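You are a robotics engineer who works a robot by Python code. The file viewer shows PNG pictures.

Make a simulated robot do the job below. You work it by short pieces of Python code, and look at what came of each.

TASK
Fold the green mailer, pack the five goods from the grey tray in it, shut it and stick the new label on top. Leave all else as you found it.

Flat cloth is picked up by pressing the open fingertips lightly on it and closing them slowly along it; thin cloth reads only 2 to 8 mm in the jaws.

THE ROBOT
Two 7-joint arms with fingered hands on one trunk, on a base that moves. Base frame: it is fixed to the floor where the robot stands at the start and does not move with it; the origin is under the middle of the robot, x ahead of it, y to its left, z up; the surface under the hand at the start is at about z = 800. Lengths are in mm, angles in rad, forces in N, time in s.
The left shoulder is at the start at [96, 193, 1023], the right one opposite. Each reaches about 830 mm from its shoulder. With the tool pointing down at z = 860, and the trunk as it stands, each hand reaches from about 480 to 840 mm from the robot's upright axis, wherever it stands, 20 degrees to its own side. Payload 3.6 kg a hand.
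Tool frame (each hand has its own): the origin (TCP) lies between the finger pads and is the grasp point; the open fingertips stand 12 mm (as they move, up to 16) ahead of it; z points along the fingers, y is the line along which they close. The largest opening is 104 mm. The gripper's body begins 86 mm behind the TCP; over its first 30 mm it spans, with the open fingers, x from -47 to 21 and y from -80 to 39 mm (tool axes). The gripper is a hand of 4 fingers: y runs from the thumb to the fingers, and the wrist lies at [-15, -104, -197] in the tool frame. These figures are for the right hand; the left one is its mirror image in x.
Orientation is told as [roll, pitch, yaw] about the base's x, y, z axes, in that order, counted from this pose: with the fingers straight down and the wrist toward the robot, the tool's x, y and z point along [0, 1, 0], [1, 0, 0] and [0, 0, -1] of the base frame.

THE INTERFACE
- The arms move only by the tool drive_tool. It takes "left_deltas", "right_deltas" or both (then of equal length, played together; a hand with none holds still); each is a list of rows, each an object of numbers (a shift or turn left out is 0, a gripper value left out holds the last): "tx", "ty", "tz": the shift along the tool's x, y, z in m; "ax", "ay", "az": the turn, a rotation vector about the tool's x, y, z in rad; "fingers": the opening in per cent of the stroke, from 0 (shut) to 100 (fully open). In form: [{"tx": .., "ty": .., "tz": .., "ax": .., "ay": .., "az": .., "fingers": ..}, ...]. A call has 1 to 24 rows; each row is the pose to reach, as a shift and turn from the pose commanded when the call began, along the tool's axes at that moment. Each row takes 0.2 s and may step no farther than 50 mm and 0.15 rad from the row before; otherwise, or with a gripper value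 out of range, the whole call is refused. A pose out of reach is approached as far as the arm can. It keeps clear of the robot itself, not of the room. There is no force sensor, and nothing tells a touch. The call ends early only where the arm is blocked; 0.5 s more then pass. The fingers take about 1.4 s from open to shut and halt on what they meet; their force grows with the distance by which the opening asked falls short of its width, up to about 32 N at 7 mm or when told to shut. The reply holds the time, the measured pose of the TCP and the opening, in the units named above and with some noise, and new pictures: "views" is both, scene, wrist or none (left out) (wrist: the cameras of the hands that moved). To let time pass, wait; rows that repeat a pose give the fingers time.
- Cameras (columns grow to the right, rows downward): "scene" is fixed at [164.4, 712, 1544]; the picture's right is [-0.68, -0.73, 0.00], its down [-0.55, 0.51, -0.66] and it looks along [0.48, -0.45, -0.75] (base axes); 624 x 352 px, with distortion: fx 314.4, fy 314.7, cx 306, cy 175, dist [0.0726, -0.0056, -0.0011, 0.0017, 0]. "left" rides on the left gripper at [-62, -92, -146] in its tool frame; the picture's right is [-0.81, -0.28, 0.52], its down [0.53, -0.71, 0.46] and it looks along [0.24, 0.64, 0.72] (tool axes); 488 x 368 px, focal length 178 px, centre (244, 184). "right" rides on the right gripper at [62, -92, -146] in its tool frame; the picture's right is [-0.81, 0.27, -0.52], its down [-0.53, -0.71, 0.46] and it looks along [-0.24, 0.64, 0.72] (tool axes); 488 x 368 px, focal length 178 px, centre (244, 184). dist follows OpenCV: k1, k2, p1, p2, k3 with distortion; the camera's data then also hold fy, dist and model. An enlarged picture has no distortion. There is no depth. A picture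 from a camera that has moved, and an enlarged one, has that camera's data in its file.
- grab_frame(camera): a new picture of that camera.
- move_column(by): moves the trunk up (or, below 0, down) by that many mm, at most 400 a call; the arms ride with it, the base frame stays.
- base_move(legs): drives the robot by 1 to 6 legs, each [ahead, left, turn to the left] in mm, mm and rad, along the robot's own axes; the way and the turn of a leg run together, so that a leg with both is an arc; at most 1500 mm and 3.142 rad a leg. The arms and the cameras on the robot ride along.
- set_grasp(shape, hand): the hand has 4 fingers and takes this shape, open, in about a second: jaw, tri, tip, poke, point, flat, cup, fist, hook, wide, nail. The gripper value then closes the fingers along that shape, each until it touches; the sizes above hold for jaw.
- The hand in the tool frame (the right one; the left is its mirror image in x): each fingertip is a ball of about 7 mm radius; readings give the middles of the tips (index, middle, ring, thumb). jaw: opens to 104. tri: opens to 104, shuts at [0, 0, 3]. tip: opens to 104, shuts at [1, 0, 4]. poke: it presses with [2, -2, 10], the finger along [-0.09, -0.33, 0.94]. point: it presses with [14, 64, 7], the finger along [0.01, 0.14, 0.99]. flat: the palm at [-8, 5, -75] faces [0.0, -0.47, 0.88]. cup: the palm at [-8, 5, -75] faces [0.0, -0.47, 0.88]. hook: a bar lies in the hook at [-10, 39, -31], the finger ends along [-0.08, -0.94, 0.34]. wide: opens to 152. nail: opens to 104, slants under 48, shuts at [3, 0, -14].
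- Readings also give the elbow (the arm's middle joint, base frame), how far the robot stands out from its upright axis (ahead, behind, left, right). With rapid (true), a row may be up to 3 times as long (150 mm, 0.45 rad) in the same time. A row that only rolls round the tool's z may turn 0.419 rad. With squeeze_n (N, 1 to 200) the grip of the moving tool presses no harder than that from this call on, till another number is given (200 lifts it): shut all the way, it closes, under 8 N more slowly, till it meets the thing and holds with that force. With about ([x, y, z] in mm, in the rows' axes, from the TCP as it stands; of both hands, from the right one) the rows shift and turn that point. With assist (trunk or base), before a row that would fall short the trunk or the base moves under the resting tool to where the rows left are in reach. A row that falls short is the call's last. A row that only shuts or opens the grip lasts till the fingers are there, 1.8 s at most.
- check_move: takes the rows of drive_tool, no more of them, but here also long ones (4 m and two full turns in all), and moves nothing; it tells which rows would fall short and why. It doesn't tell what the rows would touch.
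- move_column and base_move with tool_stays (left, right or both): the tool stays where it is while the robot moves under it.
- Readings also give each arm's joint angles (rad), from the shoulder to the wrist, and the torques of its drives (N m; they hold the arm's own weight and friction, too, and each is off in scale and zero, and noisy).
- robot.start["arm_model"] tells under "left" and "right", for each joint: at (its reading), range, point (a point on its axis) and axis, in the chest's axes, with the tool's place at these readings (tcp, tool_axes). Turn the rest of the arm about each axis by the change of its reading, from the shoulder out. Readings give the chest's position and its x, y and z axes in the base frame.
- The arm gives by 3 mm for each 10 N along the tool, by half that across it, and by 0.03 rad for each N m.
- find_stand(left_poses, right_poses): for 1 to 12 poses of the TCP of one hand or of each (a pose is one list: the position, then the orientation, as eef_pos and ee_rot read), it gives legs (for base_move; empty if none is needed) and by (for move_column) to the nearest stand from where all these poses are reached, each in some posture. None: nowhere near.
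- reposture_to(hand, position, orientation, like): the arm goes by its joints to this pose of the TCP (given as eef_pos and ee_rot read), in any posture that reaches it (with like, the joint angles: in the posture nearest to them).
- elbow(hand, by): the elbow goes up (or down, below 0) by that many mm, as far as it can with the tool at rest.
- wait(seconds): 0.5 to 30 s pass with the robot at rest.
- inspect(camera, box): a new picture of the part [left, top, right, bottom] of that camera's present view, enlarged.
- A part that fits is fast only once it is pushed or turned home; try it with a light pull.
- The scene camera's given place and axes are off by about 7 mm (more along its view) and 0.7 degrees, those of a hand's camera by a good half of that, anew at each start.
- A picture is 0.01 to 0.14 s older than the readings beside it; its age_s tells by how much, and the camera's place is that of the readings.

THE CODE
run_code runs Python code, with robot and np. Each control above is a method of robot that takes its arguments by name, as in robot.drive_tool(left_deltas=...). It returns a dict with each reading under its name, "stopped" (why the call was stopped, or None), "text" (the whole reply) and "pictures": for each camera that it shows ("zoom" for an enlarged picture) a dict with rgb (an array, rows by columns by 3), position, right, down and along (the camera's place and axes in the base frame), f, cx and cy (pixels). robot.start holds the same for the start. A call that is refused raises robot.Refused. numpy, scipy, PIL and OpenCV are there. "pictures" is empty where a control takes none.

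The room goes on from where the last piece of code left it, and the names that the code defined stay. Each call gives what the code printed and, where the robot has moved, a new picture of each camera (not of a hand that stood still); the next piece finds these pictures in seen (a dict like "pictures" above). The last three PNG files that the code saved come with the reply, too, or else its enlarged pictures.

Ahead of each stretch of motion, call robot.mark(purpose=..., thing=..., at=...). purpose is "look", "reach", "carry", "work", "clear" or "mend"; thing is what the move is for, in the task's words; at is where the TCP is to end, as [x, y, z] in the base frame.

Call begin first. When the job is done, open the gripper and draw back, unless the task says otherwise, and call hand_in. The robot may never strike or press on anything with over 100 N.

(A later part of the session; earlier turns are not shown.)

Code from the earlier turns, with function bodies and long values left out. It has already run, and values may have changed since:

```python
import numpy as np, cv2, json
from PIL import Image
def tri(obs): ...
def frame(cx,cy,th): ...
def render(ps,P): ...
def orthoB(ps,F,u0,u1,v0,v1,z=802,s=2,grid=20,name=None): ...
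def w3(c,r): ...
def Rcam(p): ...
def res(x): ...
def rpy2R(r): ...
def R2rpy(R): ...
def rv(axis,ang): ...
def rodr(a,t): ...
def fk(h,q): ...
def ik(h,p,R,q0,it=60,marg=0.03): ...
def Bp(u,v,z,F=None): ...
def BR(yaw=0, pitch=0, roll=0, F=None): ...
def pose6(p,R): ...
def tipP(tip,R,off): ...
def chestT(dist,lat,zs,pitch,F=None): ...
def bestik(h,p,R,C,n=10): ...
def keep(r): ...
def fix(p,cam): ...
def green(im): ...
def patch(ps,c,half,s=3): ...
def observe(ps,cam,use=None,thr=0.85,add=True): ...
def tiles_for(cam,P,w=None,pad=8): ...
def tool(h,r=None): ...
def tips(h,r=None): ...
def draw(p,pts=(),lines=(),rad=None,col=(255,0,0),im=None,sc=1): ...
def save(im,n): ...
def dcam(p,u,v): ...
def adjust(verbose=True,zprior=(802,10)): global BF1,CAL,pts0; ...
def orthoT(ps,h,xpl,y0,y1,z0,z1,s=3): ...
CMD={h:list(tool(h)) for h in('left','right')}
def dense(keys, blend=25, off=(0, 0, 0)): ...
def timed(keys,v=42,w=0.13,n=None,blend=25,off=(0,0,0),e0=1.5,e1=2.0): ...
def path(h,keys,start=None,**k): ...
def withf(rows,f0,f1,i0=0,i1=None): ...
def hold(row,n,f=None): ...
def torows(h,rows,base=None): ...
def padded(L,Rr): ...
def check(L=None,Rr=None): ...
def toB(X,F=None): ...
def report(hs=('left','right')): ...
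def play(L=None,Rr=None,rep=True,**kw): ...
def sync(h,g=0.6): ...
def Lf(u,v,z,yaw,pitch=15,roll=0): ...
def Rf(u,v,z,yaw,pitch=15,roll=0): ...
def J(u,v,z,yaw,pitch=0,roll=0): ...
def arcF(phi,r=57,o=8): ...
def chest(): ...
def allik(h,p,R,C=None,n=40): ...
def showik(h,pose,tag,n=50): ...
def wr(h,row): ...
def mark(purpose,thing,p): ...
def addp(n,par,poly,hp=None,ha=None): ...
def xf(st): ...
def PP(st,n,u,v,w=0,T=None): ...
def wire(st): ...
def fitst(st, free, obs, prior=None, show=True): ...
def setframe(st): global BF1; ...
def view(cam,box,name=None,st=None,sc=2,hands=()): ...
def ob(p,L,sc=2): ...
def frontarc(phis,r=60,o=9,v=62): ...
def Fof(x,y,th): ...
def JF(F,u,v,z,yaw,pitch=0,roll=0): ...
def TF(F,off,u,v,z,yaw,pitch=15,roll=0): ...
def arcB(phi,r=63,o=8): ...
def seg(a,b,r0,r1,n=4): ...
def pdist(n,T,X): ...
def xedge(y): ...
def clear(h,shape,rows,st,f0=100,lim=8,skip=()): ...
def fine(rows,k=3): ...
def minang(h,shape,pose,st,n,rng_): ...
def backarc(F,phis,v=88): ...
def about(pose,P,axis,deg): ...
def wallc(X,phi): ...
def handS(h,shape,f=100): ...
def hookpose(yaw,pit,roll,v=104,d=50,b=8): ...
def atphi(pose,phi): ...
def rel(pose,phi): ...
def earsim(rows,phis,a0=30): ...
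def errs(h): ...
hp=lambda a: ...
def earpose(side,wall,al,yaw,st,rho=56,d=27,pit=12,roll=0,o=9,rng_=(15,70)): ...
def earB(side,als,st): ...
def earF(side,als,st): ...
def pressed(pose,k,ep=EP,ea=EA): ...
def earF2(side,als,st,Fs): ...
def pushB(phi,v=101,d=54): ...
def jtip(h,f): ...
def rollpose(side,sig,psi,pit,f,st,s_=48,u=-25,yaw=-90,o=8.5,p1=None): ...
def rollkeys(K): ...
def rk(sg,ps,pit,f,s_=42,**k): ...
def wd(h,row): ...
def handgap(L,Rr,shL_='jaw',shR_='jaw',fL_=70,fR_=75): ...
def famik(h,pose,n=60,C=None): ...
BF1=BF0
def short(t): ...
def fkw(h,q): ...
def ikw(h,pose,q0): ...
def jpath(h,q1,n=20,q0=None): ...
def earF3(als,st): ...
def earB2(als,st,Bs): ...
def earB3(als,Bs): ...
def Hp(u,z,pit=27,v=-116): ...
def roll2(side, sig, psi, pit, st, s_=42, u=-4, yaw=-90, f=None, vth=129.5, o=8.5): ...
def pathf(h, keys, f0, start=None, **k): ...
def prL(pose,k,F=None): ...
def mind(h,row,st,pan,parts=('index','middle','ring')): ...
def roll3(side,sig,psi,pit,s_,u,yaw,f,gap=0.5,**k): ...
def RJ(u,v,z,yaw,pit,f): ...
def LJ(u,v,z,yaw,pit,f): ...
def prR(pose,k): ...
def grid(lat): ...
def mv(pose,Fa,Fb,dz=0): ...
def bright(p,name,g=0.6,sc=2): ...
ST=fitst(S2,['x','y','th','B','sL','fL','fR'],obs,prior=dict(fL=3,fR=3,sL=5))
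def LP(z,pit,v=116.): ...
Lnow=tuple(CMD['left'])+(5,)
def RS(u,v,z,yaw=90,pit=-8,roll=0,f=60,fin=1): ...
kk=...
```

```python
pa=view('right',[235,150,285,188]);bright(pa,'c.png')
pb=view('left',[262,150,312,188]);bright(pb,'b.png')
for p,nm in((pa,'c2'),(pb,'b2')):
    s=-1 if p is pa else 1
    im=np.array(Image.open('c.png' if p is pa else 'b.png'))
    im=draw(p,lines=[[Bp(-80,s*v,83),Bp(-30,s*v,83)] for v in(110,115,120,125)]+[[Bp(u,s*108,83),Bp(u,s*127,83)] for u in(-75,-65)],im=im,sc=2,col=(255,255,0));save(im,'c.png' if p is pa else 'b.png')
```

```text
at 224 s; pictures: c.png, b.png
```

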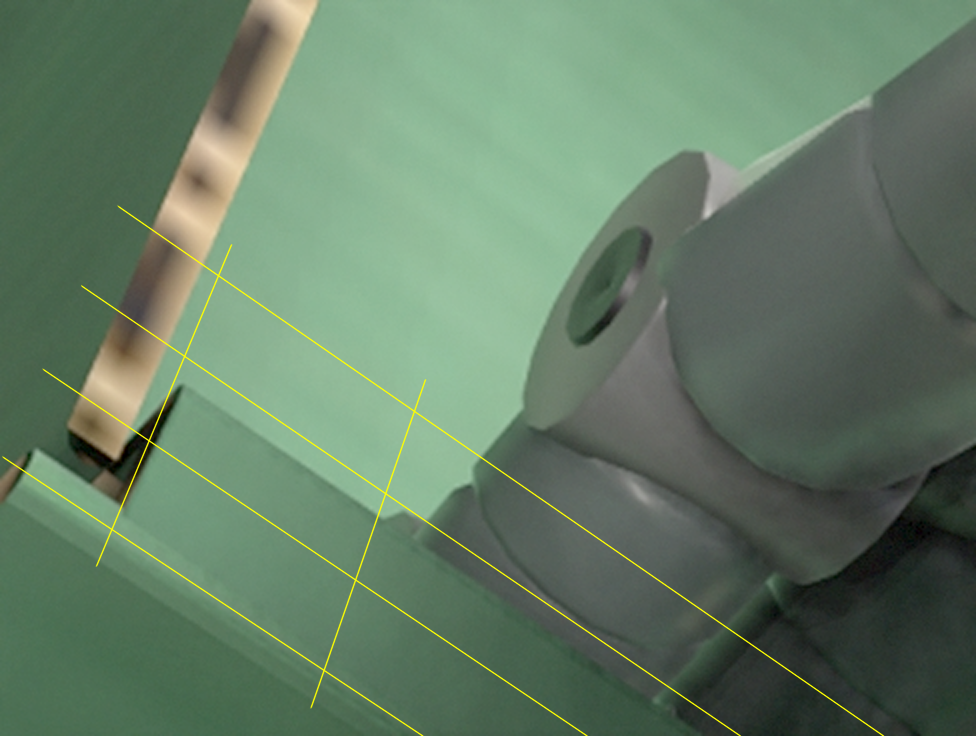

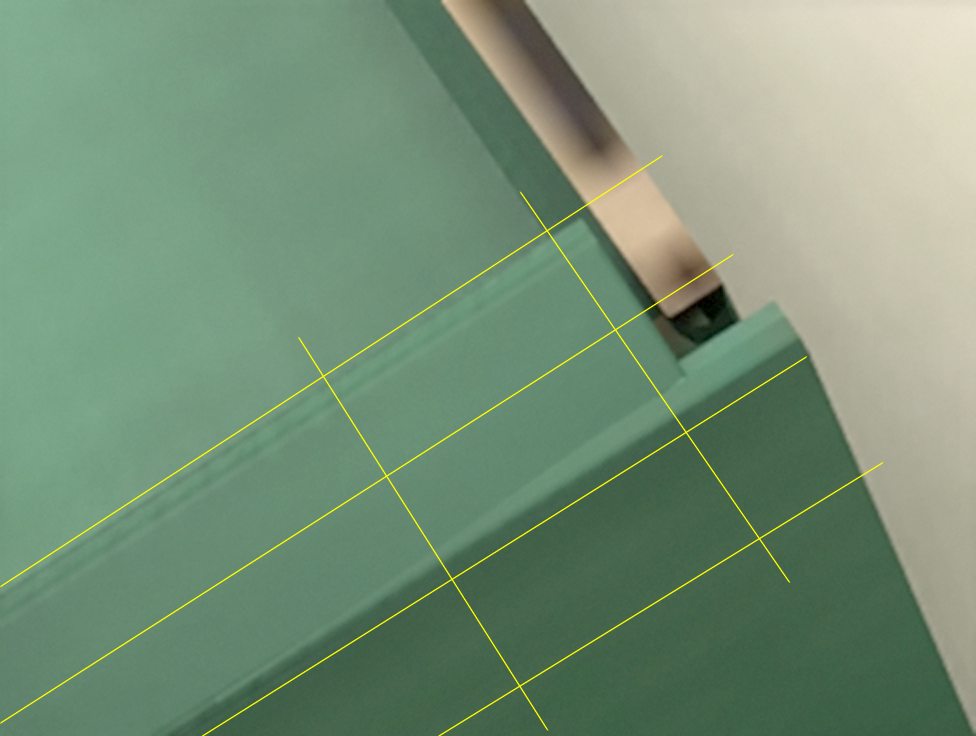

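```python
kk=[J(-39,-122,62,90,0)+(38,),J(-32,-124,100,90,-2)+(48,),RS(-12,-119.5,104,90,-5),RS(-12,-119.5,92,90,-5)]
r1=pathf('right',kk,36,v=20,blend=6)
r2=[RS(-12,-119.5,z,90,-5) for z in(86,80,75,74)]
print(clear('right','jaw',fine(r1),dict(ST,sR=87),lim=5));t=check(None,r1+r2);assert 'short' not in t,t
mark('reach','right inner wall',r1[-1][0]);play(None,r1,squeeze_n=200)
mark('work','right inner wall, press its top down',r2[-1][0]);play(None,r2)
bright(view('left',[185,62,245,107]),'b.png');bright(view('scene',[318,168,352,188]),'a.png');pS2=view('scene',[310,125,400,210],'c.png',None)
```

```text
index-pR:1.6@18 middle-pR:1.6@18 index-iR:2.7@18 middle-iR:2.7@18 index-sR:4.2@18 middle-sR:4.2@18
right tcpB [ -21.3 -156.4   99.6] err [1.7 1.  0.1] [0.006 0.    0.001] gap 62.6 tips [[6.9, 38.1, 3.5], [-10.8, 37.8, 4.0], [-27.7, 39.3, 0.5], [-0.2, -38.6, 2.5]]
   tipsB [[-28.2, -118.7, 93.0], [-10.5, -119.0, 92.6], [6.4, -117.2, 95.9], [-21.0, -195.1, 100.2]]
   q [0.635, 0.667, -0.661, 1.758, -1.981, 1.278, 2.431] tau [16.58, 3.27, 7.9, 3.91, 0.18, -0.15, 0.0] elbowB [-205. -458.  283.]
t 225.5 chest [88.6, 195.5, 1305.7]
right tcpB [ -21.5 -154.3   95. ] err [ 1.5  3.1 13.5] [0.046 0.    0.002] gap 60.5 tips [[6.0, 35.7, 4.4], [-10.7, 36.1, 3.1], [-27.7, 39.3, 0.5], [-0.2, -38.6, 2.5]]
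   tipsB [[-27.5, -118.8, 89.1], [-10.8, -118.3, 90.4], [6.2, -115.0, 92.9], [-21.2, -193.0, 94.1]]
   q [0.616, 0.66, -0.653, 1.733, -1.958, 1.237, 2.393] tau [1.46, 5.08, -2.64, -1.79, -1.61, 1.4, -0.34] elbowB [-209. -457.  278.]
t 226.8 chest [87.8, 194.8, 1306.9]
at 227 s; pictures: scene, right, b.png, a.png, c.png
```

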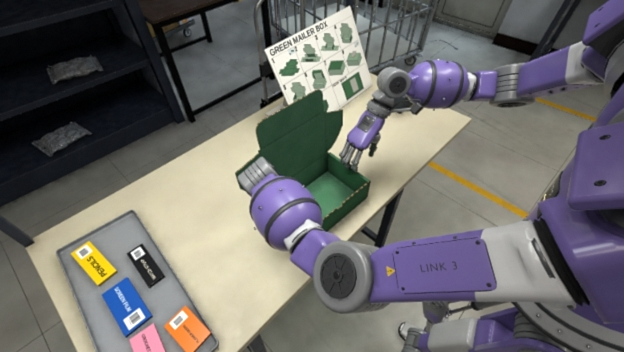

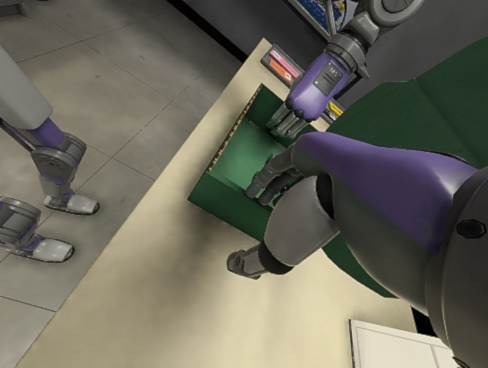

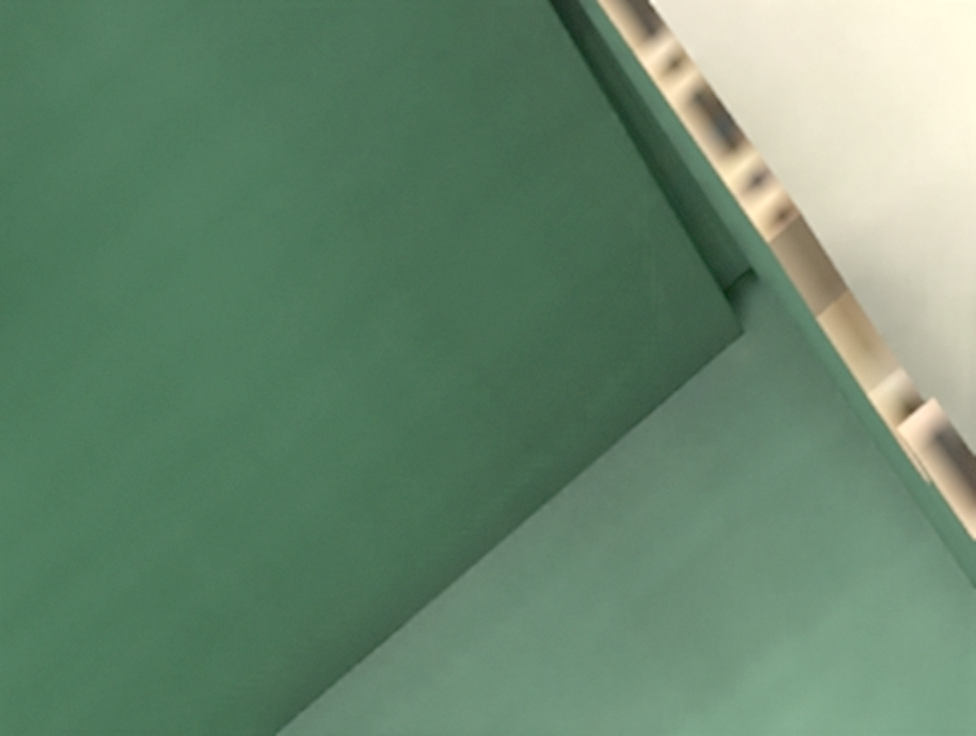

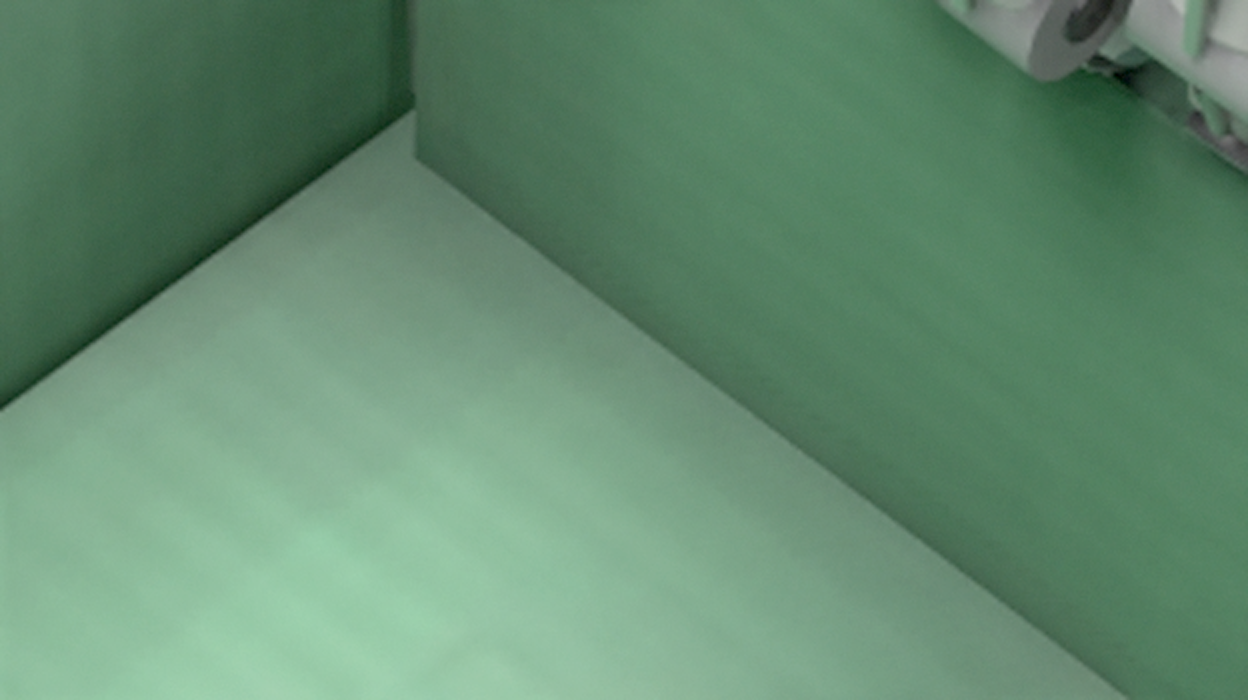

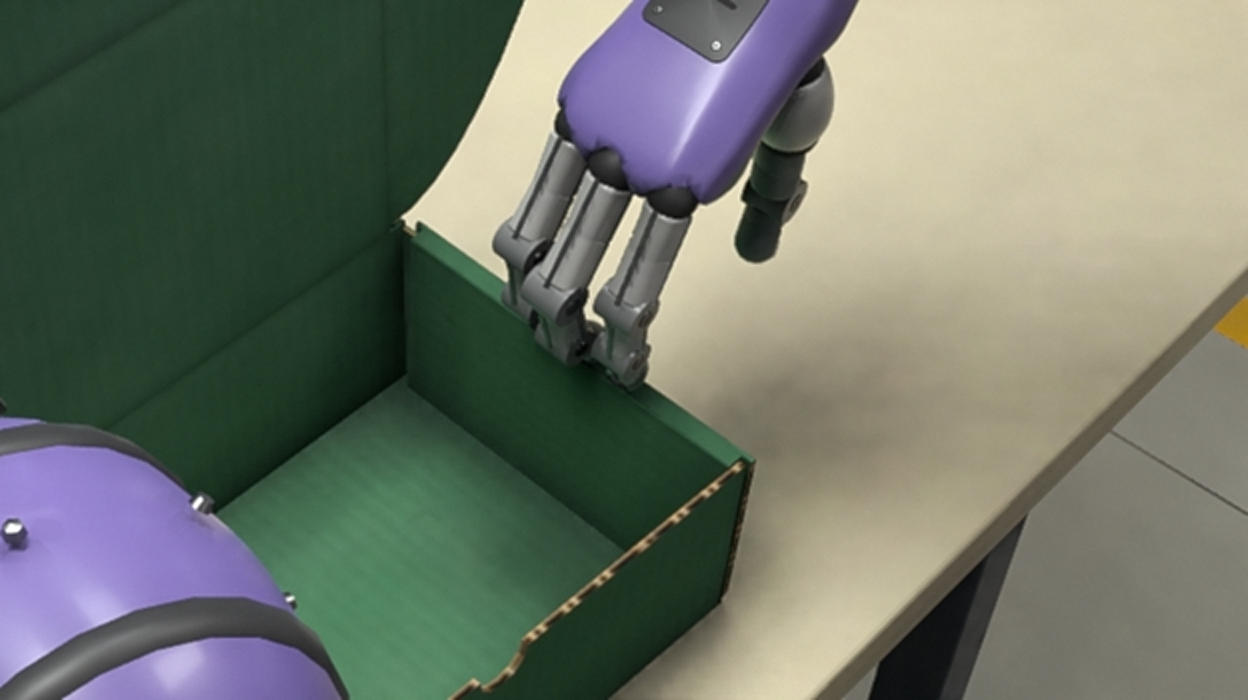

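```python
kk=[RS(-12,-119.5,106,90,-5),RS(-60,-20,122,90,-3,-4),RS(-72,90,116,90,-2,-7),RS(-67,113.5,100,90,-2,-7)]
r1=pathf('right',kk,60,v=30,blend=10)
print(clear('right','jaw',fine(r1)[4:],ST,lim=6),handgap([Lnow]*len(r1),r1));t=check(None,r1);assert 'short' not in t,t
mark('reach','left inner wall',r1[-1][0]);play(None,r1);report(['left'])
bright(view('scene',[318,160,372,192]),'a.png')
pL=view('left',[200,100,340,205],'b.png',ST,hands=['right'])
pR=view('right',None,'c.png',ST,hands=['right'])
```

```text
[166, 159, 134, 109, 86, 61, 37, 19, 16, 13, 11]
right tcpB [-78.9  74.5 105.1] err [-0.3 -0.8  0.9] [-0.006  0.002 -0.003] gap 64.8 tips [[5.9, 39.0, 4.8], [-10.6, 37.9, 4.5], [-27.7, 39.3, 0.5], [0.5, -40.3, 2.9]]
   tipsB [[-83.9, 113.3, 98.0], [-67.5, 112.1, 100.4], [-51.0, 113.7, 106.3], [-79.3, 34.1, 103.8]]
   q [0.759, 0.126, -0.941, 1.604, -2.489, 1.237, 2.773] tau [17.58, -2.81, 5.89, 5.12, -0.04, -0.43, -0.01] elbowB [-196. -286.  253.]
t 229.4 chest [89.0, 195.6, 1306.3]
left tcpB [-12.2 112.8  37.2] err [-0.7 -1.4  1.2] [-0.001  0.002 -0.004] gap 10.6 tips [[-6.3, 9.6, 3.8], [10.1, 10.1, 2.1], [26.5, 8.7, -0.3], [0.2, -11.4, 2.2]]
   tipsB [[-18.6, 104.4, 31.2], [-2.2, 103.5, 32.7], [14.2, 104.2, 35.3], [-12.0, 124.4, 37.8]]
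   q [0.972, 0.377, -0.899, 1.033, 1.216, -1.386, -1.429] tau [14.94, 0.79, 4.29, 1.88, 0.59, 0.13, -0.07] elbowB [-275.  205.  309.]
t 229.4 chest [89.0, 195.6, 1306.3]
at 229 s; pictures: scene, right, a.png, b.png, c.png
```

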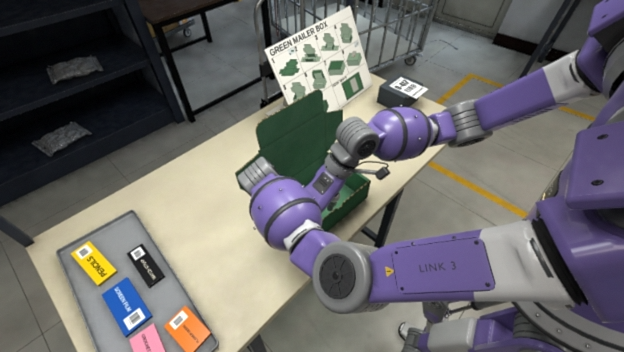

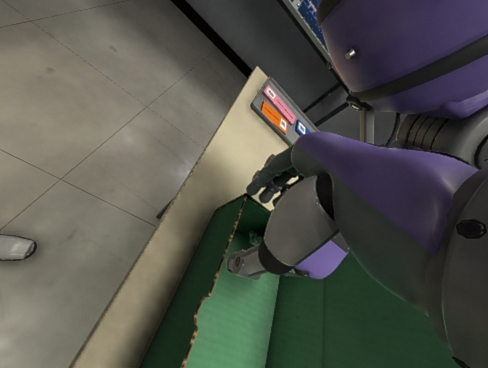

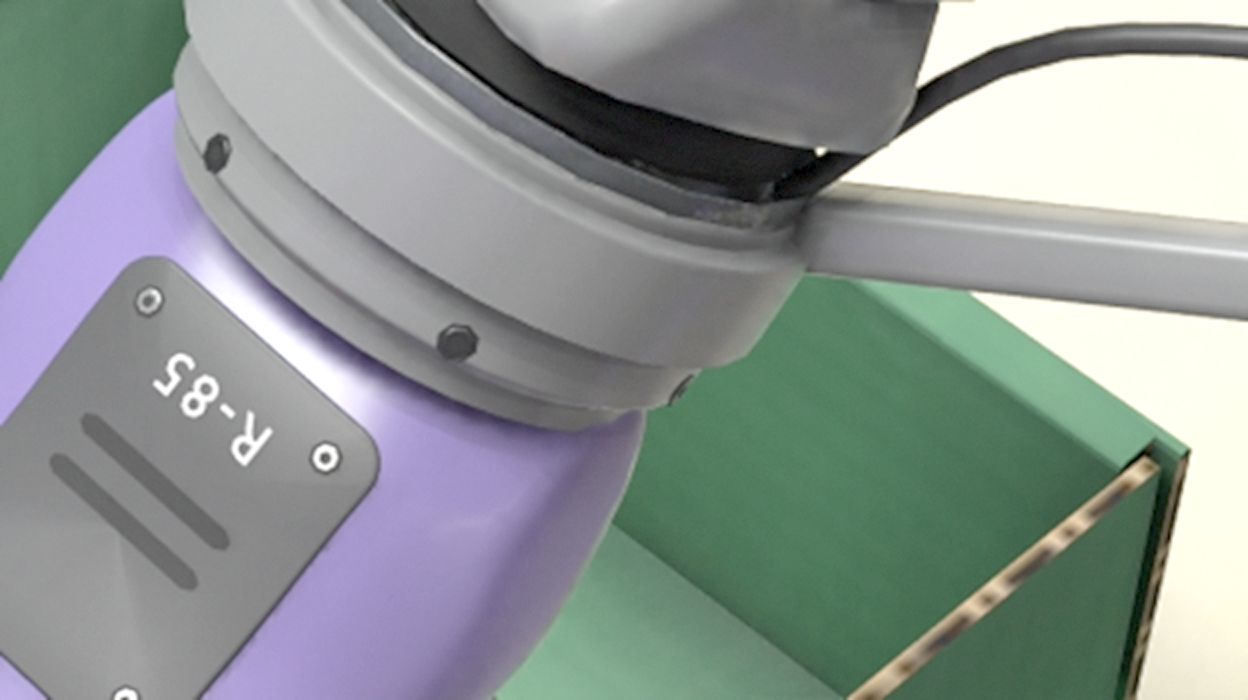

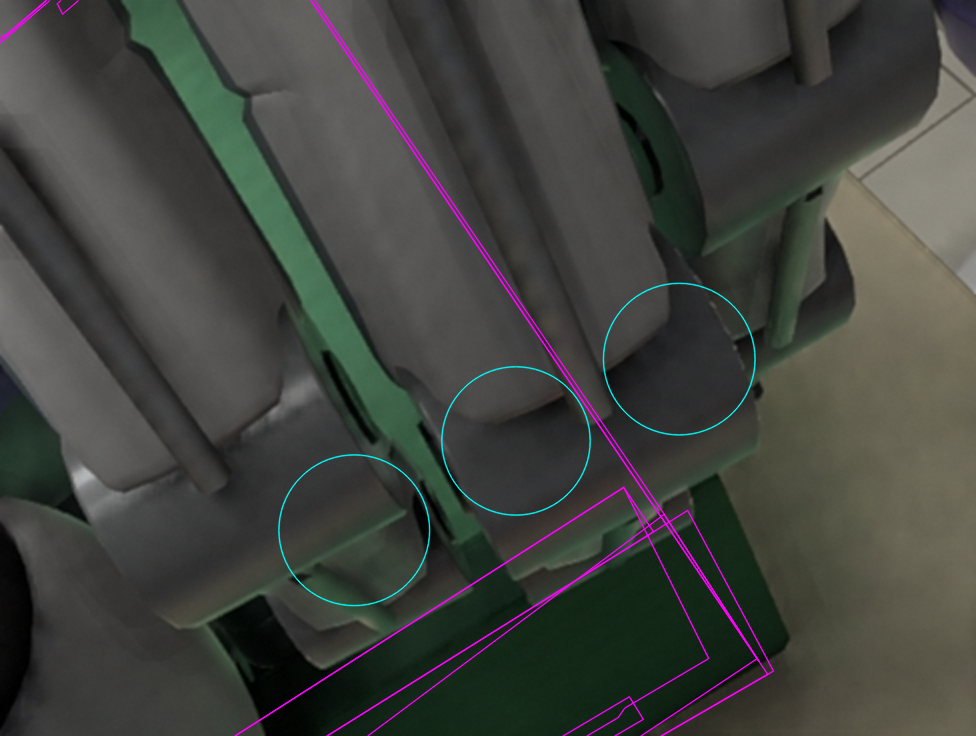

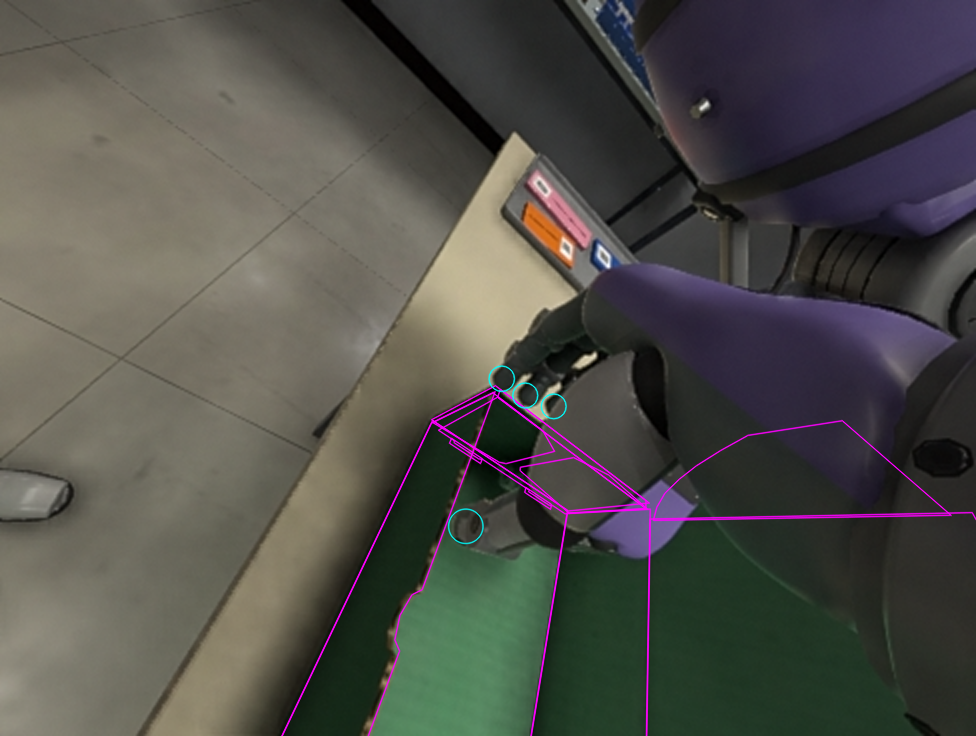

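```python
r2=[RS(-66.5,v,z,90,p,-6) for v,z,p in((114.5,94,-3),(114.5,88,-4),(114,82,-4.5),(113.5,77,-5),(113.5,75,-5))]
t=check(None,r2);assert 'short' not in t,t
mark('work','left inner wall, press its top down',r2[-1][0]);play(None,r2);report(['left'])
pR=view('right',[205,180,295,260]);bright(pR,'c.png')
bright(view('left',[200,100,340,205]),'b.png')
```

```text
right tcpB [-77.6  79.9  91.5] err [ 0.7  4.3 10.2] [ 0.037 -0.009  0.004] gap 61.4 tips [[6.0, 37.7, 4.6], [-10.9, 34.3, 2.4], [-27.7, 39.3, 0.5], [0.1, -38.6, 2.9]]
   tipsB [[-82.8, 117.3, 84.4], [-66.2, 114.0, 88.6], [-49.7, 119.1, 92.2], [-77.6, 41.2, 90.5]]
   q [0.761, 0.098, -0.949, 1.538, -2.494, 1.21, 2.754] tau [5.61, 3.01, -0.9, -1.82, -0.61, 2.21, -0.09] elbowB [-200. -276.  254.]
t 230.9 chest [89.3, 194.7, 1306.5]
left tcpB [-13.  112.6  36.8] err [-1.5 -1.6  0.8] [-0.001  0.003 -0.004] gap 10.5 tips [[-6.3, 9.6, 3.8], [9.5, 9.8, 3.4], [26.5, 8.7, -0.3], [0.2, -11.4, 2.2]]
   tipsB [[-19.4, 104.2, 30.8], [-3.6, 103.9, 31.1], [13.4, 104.0, 34.9], [-12.8, 124.2, 37.4]]
   q [0.972, 0.375, -0.899, 1.026, 1.216, -1.382, -1.433] tau [13.53, -0.15, 3.94, 2.35, 0.71, -0.37, 0.04] elbowB [-277.  207.  306.]
t 230.9 chest [89.3, 194.7, 1306.5]
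at 231 s; pictures: scene, right, c.png, b.png
```

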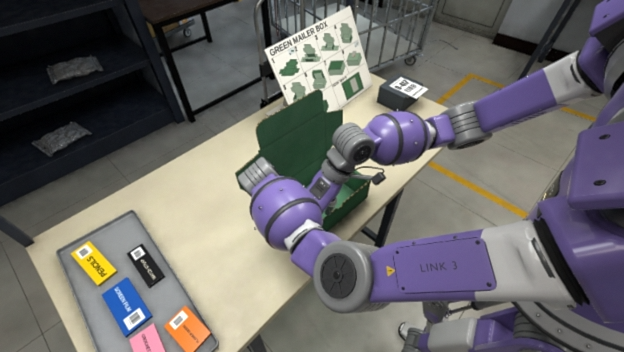

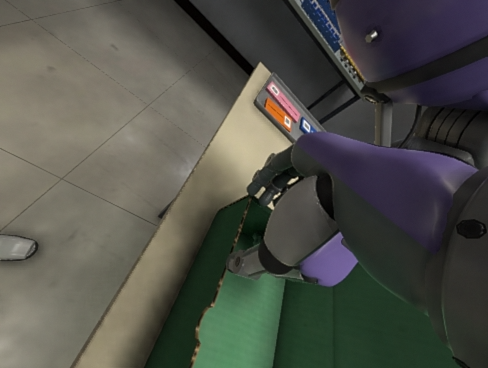

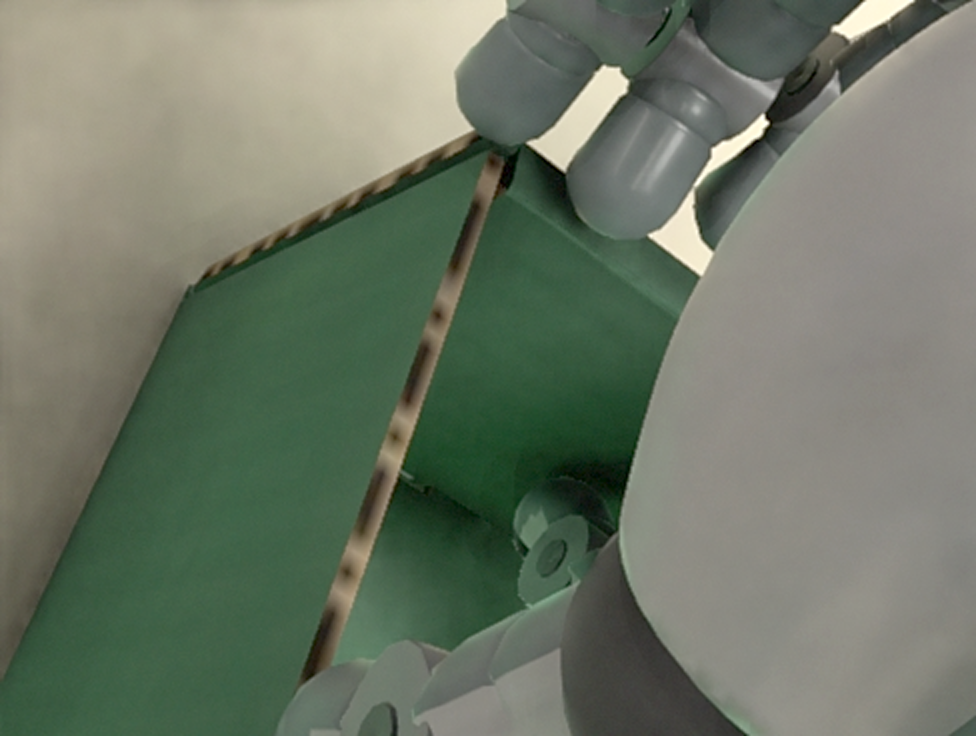

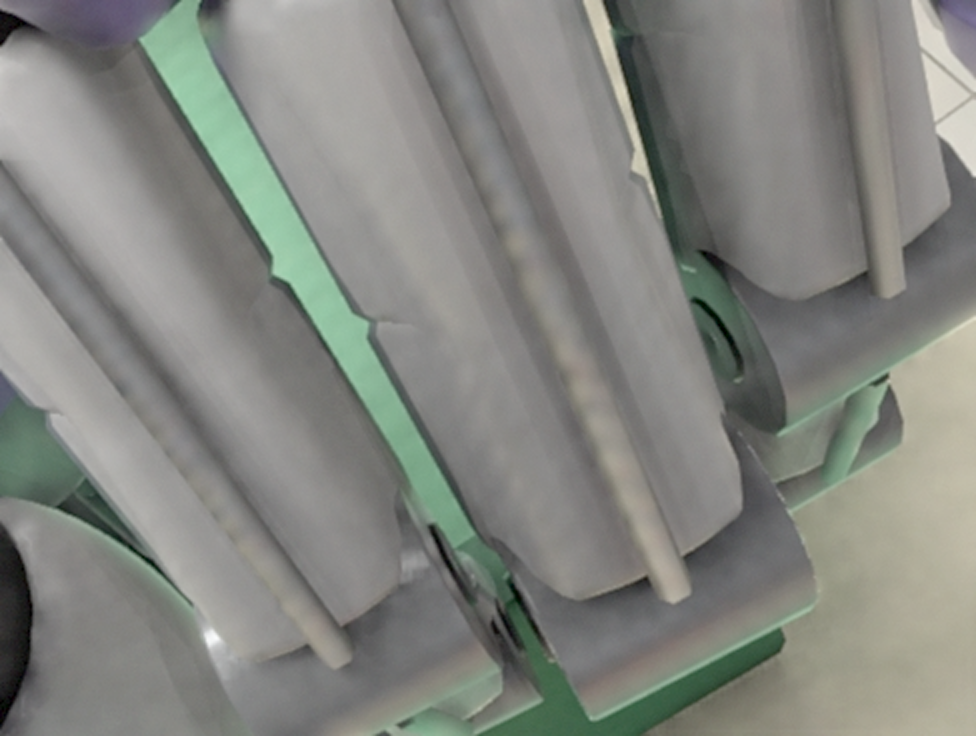

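```python
bright(view('right',[232,222,262,245]),'c.png',g=0.45)
```

```text
at 231 s; pictures: c.png
```

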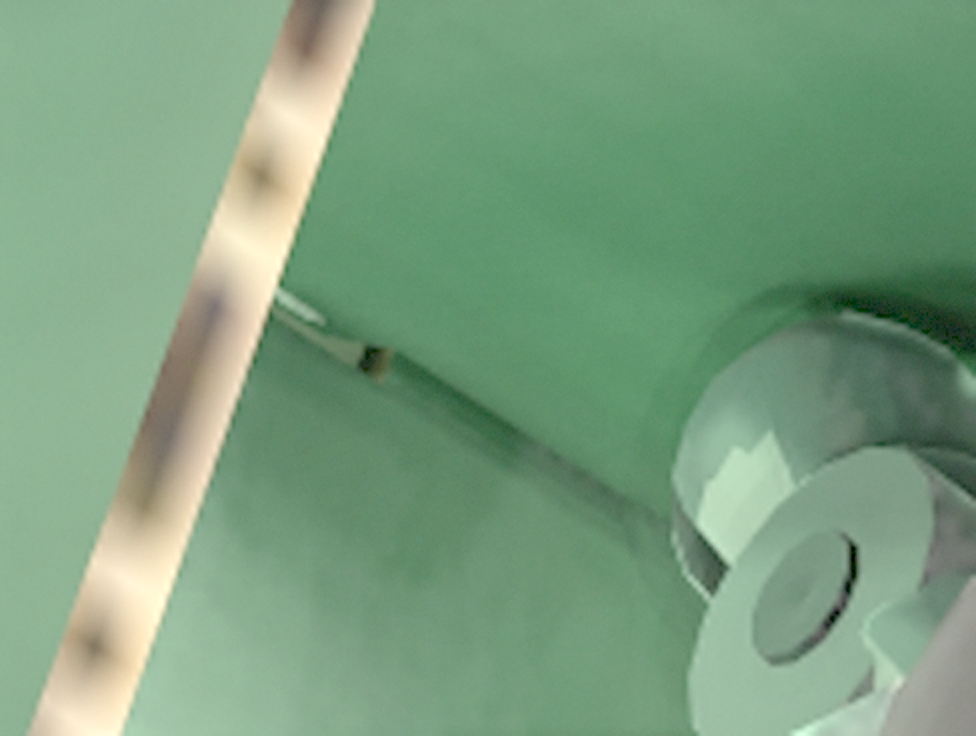

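```python
mark('clear','left side wall',CMD['left'][0]);play([tuple(CMD['left'])+(30,)],squeeze_n=200)
report(['right'])
bright(view('right',[232,222,262,245]),'c.png',g=0.45)
bright(view('right',[205,180,295,260]),'b.png')
```

```text
left tcpB [-11.5 114.1  37.7] err [-0.  -0.1  1.7] [ 0.001  0.002 -0.004] gap 30.1 tips [[-6.0, 24.0, 3.3], [12.1, 21.5, 3.5], [26.4, 23.0, -0.6], [0.2, -22.9, 2.8]]
   tipsB [[-17.6, 91.6, 28.7], [0.5, 94.0, 29.1], [14.8, 91.5, 32.7], [-11.2, 137.0, 40.5]]
   q [0.977, 0.374, -0.899, 1.021, 1.216, -1.384, -1.435] tau [14.69, 0.6, 4.63, 2.49, 0.48, 0.15, -0.12] elbowB [-277.  205.  309.]
t 233.2 chest [89.0, 194.2, 1306.4]
right tcpB [-77.8  80.3  94. ] err [ 0.5  4.7 12.7] [ 0.042 -0.013  0.005] gap 62.7 tips [[6.0, 37.7, 4.6], [-10.9, 39.6, 3.5], [-27.7, 39.3, 0.5], [0.1, -38.6, 2.9]]
   tipsB [[-83.0, 117.7, 87.0], [-66.3, 119.7, 90.0], [-50.0, 119.5, 95.0], [-77.7, 41.6, 92.8]]
   q [0.759, 0.101, -0.948, 1.548, -2.492, 1.21, 2.754] tau [5.23, 2.06, -0.9, -2.62, -0.75, 2.22, -0.12] elbowB [-197. -276.  253.]
t 233.2 chest [89.0, 194.2, 1306.4]
at 233 s; pictures: scene, left, c.png, b.png
```

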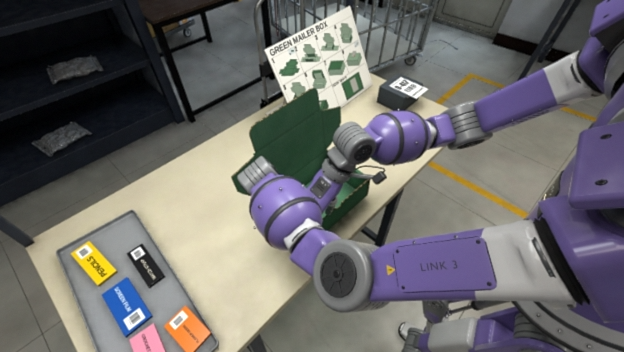

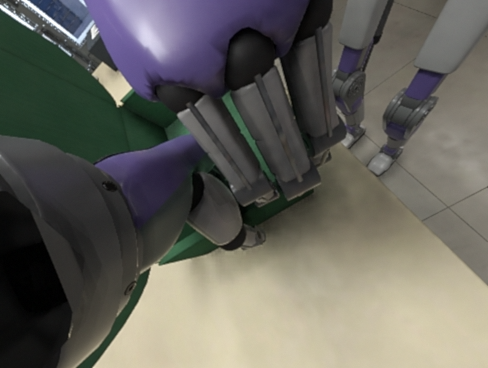

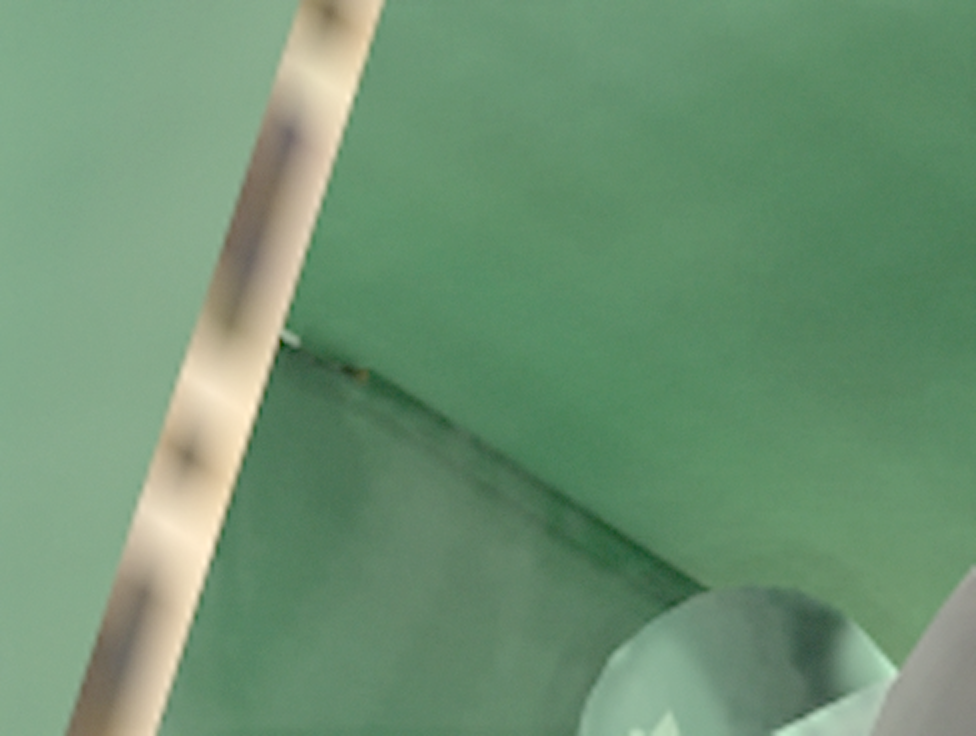

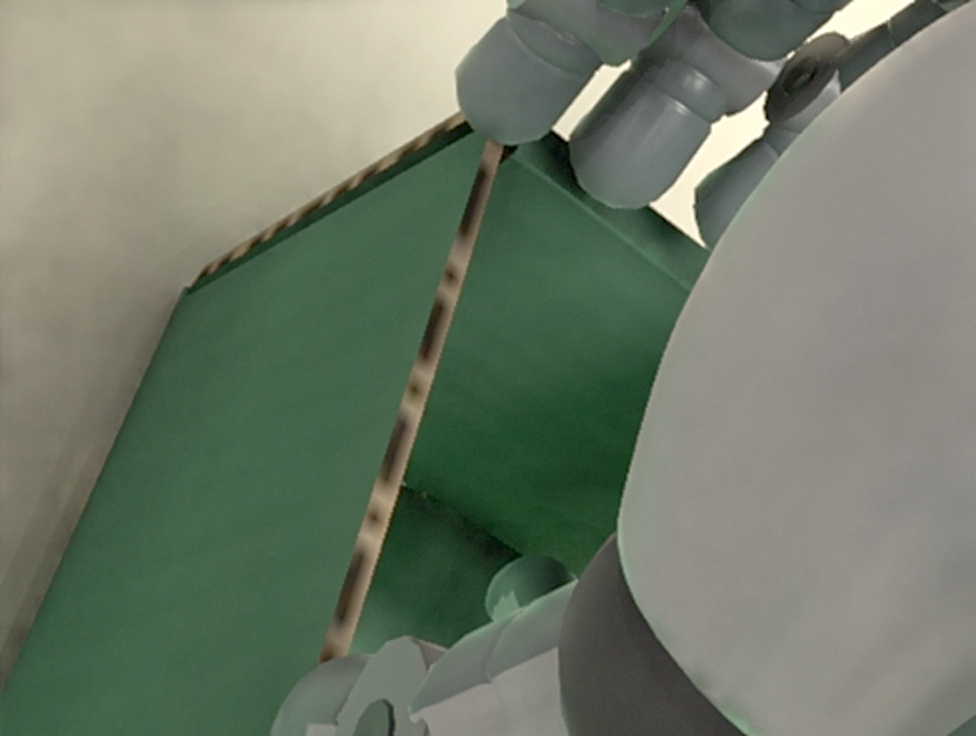

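```python
kk=[RS(-68,115,104,90,-2,-6),RS(-72,70,122,90,0,-5),J(-20,-130,135,90,10)+(60,)]
r1=pathf('right',kk,60,v=32,blend=10)
t=check(None,r1);assert 'short' not in t,t
mark('clear','left inner wall',r1[-1][0]);play(None,r1)
pR=view('right',[200,130,320,220]);bright(pR,'c.png')
pb=view('left',[255,140,325,193]);bright(pb,'b.png')
im=draw(pb,lines=[[Bp(-80,v,83),Bp(-10,v,83)] for v in(110,115,120,125)]+[[Bp(u,108,83),Bp(u,127,83)] for u in(-75,-65)],im=np.array(Image.open('b.png')),sc=2,col=(255,255,0));save(im,'b.png')
```

```text
right tcpB [ -21.  -130.4  134. ] err [-1.  -0.4 -1. ] [ 0.003  0.    -0.   ] gap 62.3 tips [[6.0, 37.7, 4.6], [-11.1, 38.7, 4.1], [-27.7, 39.3, 0.5], [0.1, -38.6, 2.9]]
   tipsB [[-27.0, -92.5, 136.1], [-9.9, -91.6, 136.8], [6.7, -91.6, 140.5], [-21.1, -167.9, 124.3]]
   q [0.579, 0.684, -0.565, 1.78, -1.772, 1.14, 2.32] tau [15.7, 3.77, 7.5, 3.87, 0.3, -0.3, 0.07] elbowB [-216. -468.  279.]
t 235.8 chest [90.4, 195.1, 1306.5]
at 236 s; pictures: scene, right, c.png, b.png
```

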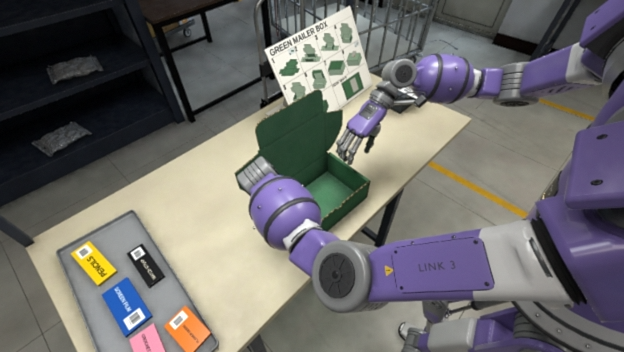

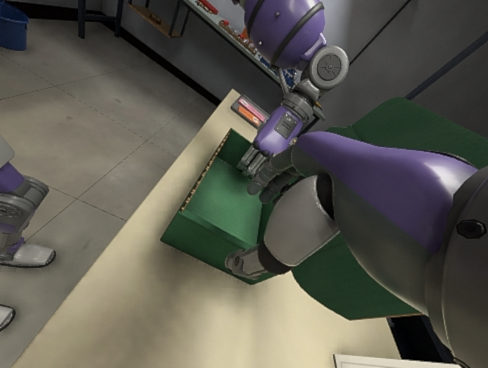

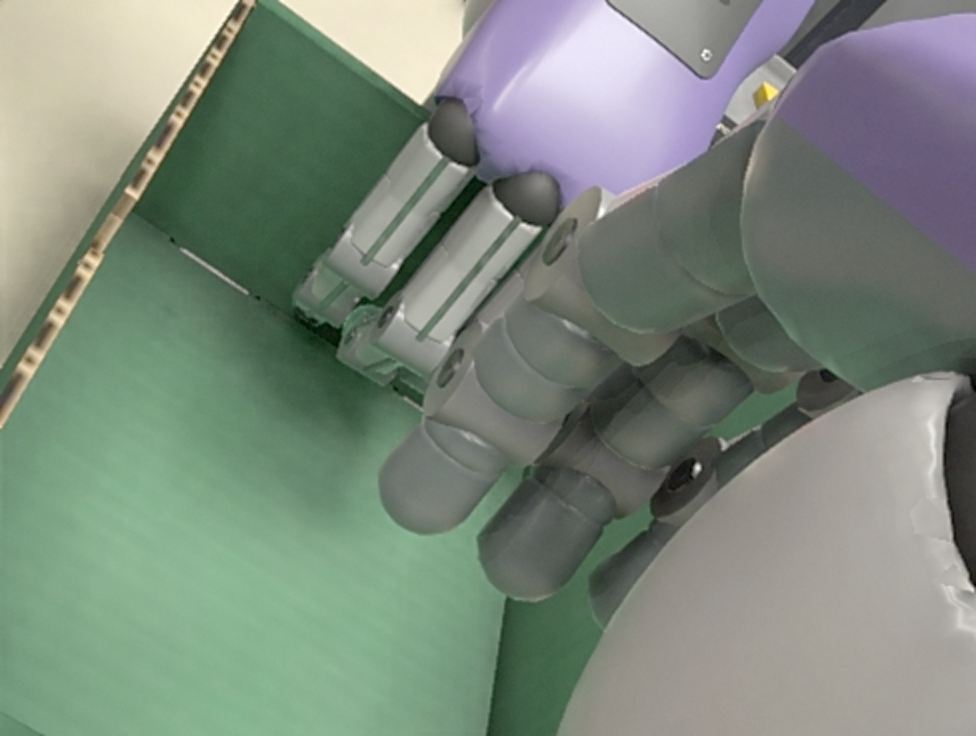

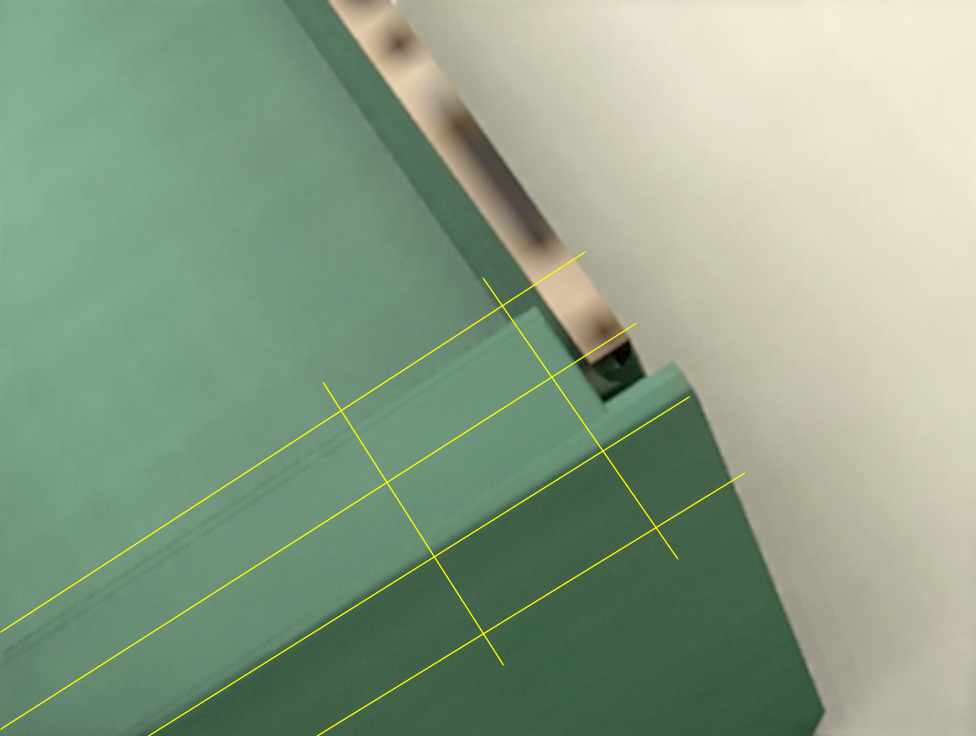

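```python
def LS(u,v,z,pit=-5,f=60): return TF(BF1,jtip('left',f),u,v,z,-90,pit)+(f,)
kk=[J(-11.5,115,62,-90,-10)+(36,),J(-11,120,100,-90,-6)+(48,),LS(2,113.5,104),LS(2,113.5,93)]
r1=pathf('left',kk,30,v=20,blend=6)
r2=[LS(2,v,z) for v,z in((113.5,86),(114,80),(114.5,75),(114.5,73))]
print(clear('left','jaw',fine(r1),ST,lim=5));t=check(r1+r2);assert 'short' not in t,t
mark('reach','left inner wall',r1[-1][0]);play(r1)
mark('work','left inner wall, press its top down',r2[-1][0]);play(r2)
bright(view('right',[210,145,270,190]),'c.png');bright(view('left',[215,140,325,223]),'b.png')
```

```text
index-pL:2.8@18 middle-pL:2.8@18 index-iL:3.8@18 middle-iL:3.8@18
left tcpB [-10.5 151.  102.4] err [-1.5 -0.4  1.8] [ 0.001  0.003 -0.   ] gap 63.0 tips [[-6.3, 37.6, 3.9], [11.2, 37.6, 3.3], [27.6, 38.9, 0.0], [0.0, -39.4, 2.6]]
   tipsB [[-16.8, 113.9, 95.2], [0.7, 113.8, 95.8], [17.1, 112.2, 98.9], [-10.5, 190.5, 103.3]]
   q [1.031, 0.487, -0.803, 1.058, 1.415, -1.515, -1.511] tau [15.11, 2.33, 5.29, 2.01, 0.53, 0.16, 0.0] elbowB [-283.  236.  333.]
t 238.1 chest [90.3, 195.0, 1306.5]
left tcpB [ -8.4 149.4  92.9] err [ 0.6 -3.  12.3] [-0.027 -0.008 -0.003] gap 62.9 tips [[-6.3, 37.6, 3.9], [10.0, 35.6, 2.0], [27.6, 38.9, 0.0], [0.0, -39.4, 2.6]]
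   tipsB [[-14.7, 112.1, 86.7], [1.6, 113.9, 88.8], [19.1, 110.5, 90.8], [-8.2, 188.9, 92.7]]
   q [1.026, 0.468, -0.792, 0.997, 1.429, -1.499, -1.569] tau [6.07, 3.38, -0.39, -2.02, -2.32, 0.79, -0.25] elbowB [-282.  233.  329.]
t 239.3 chest [87.3, 195.5, 1307.3]
at 239 s; pictures: scene, left, c.png, b.png
```

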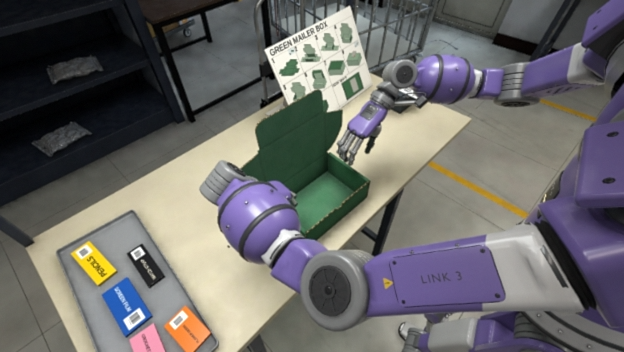

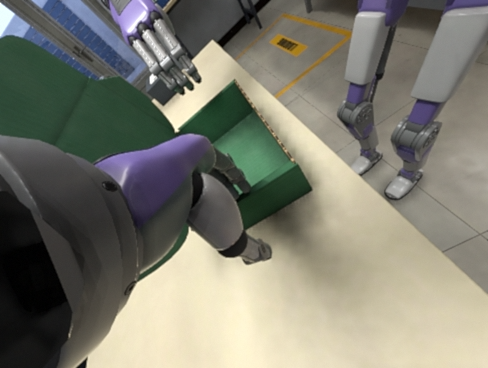

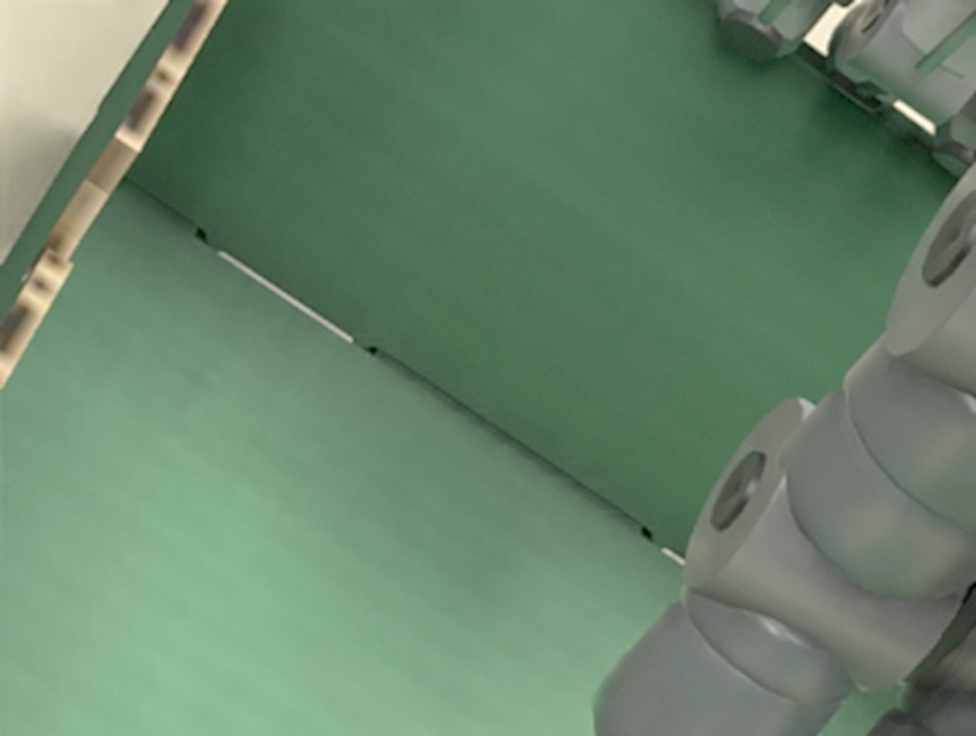

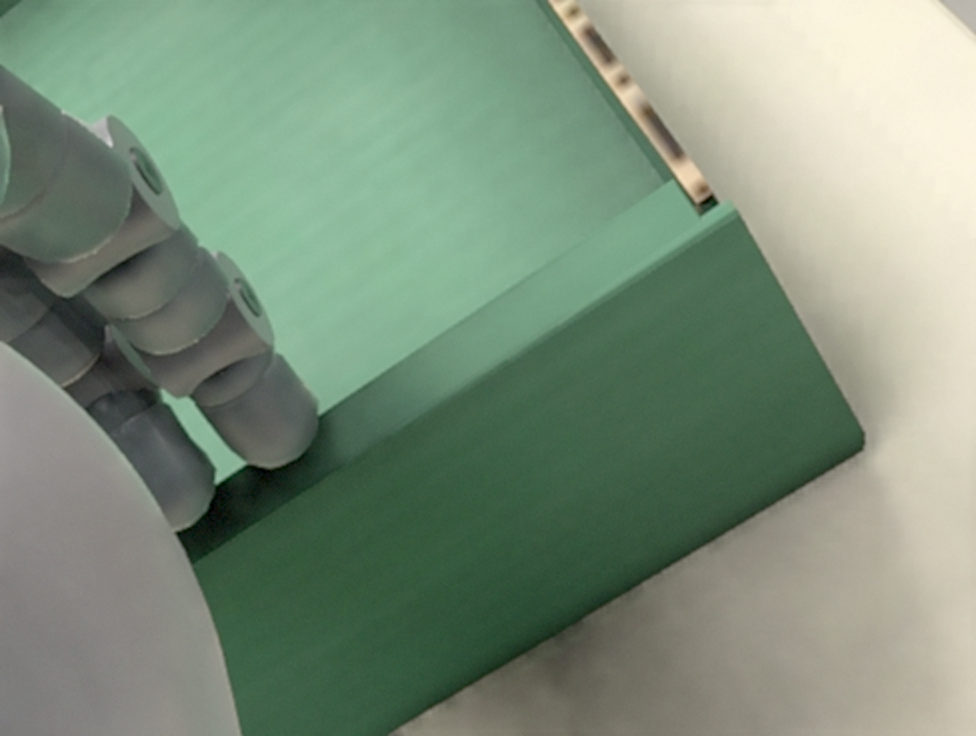

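```python
bright(view('left',[195,105,265,158]),'b.png');bright(view('scene',[316,165,368,195]),'a.png');bright(view('right',[218,155,240,172]),'c.png')
```

```text
at 239 s; pictures: b.png, a.png, c.png
```

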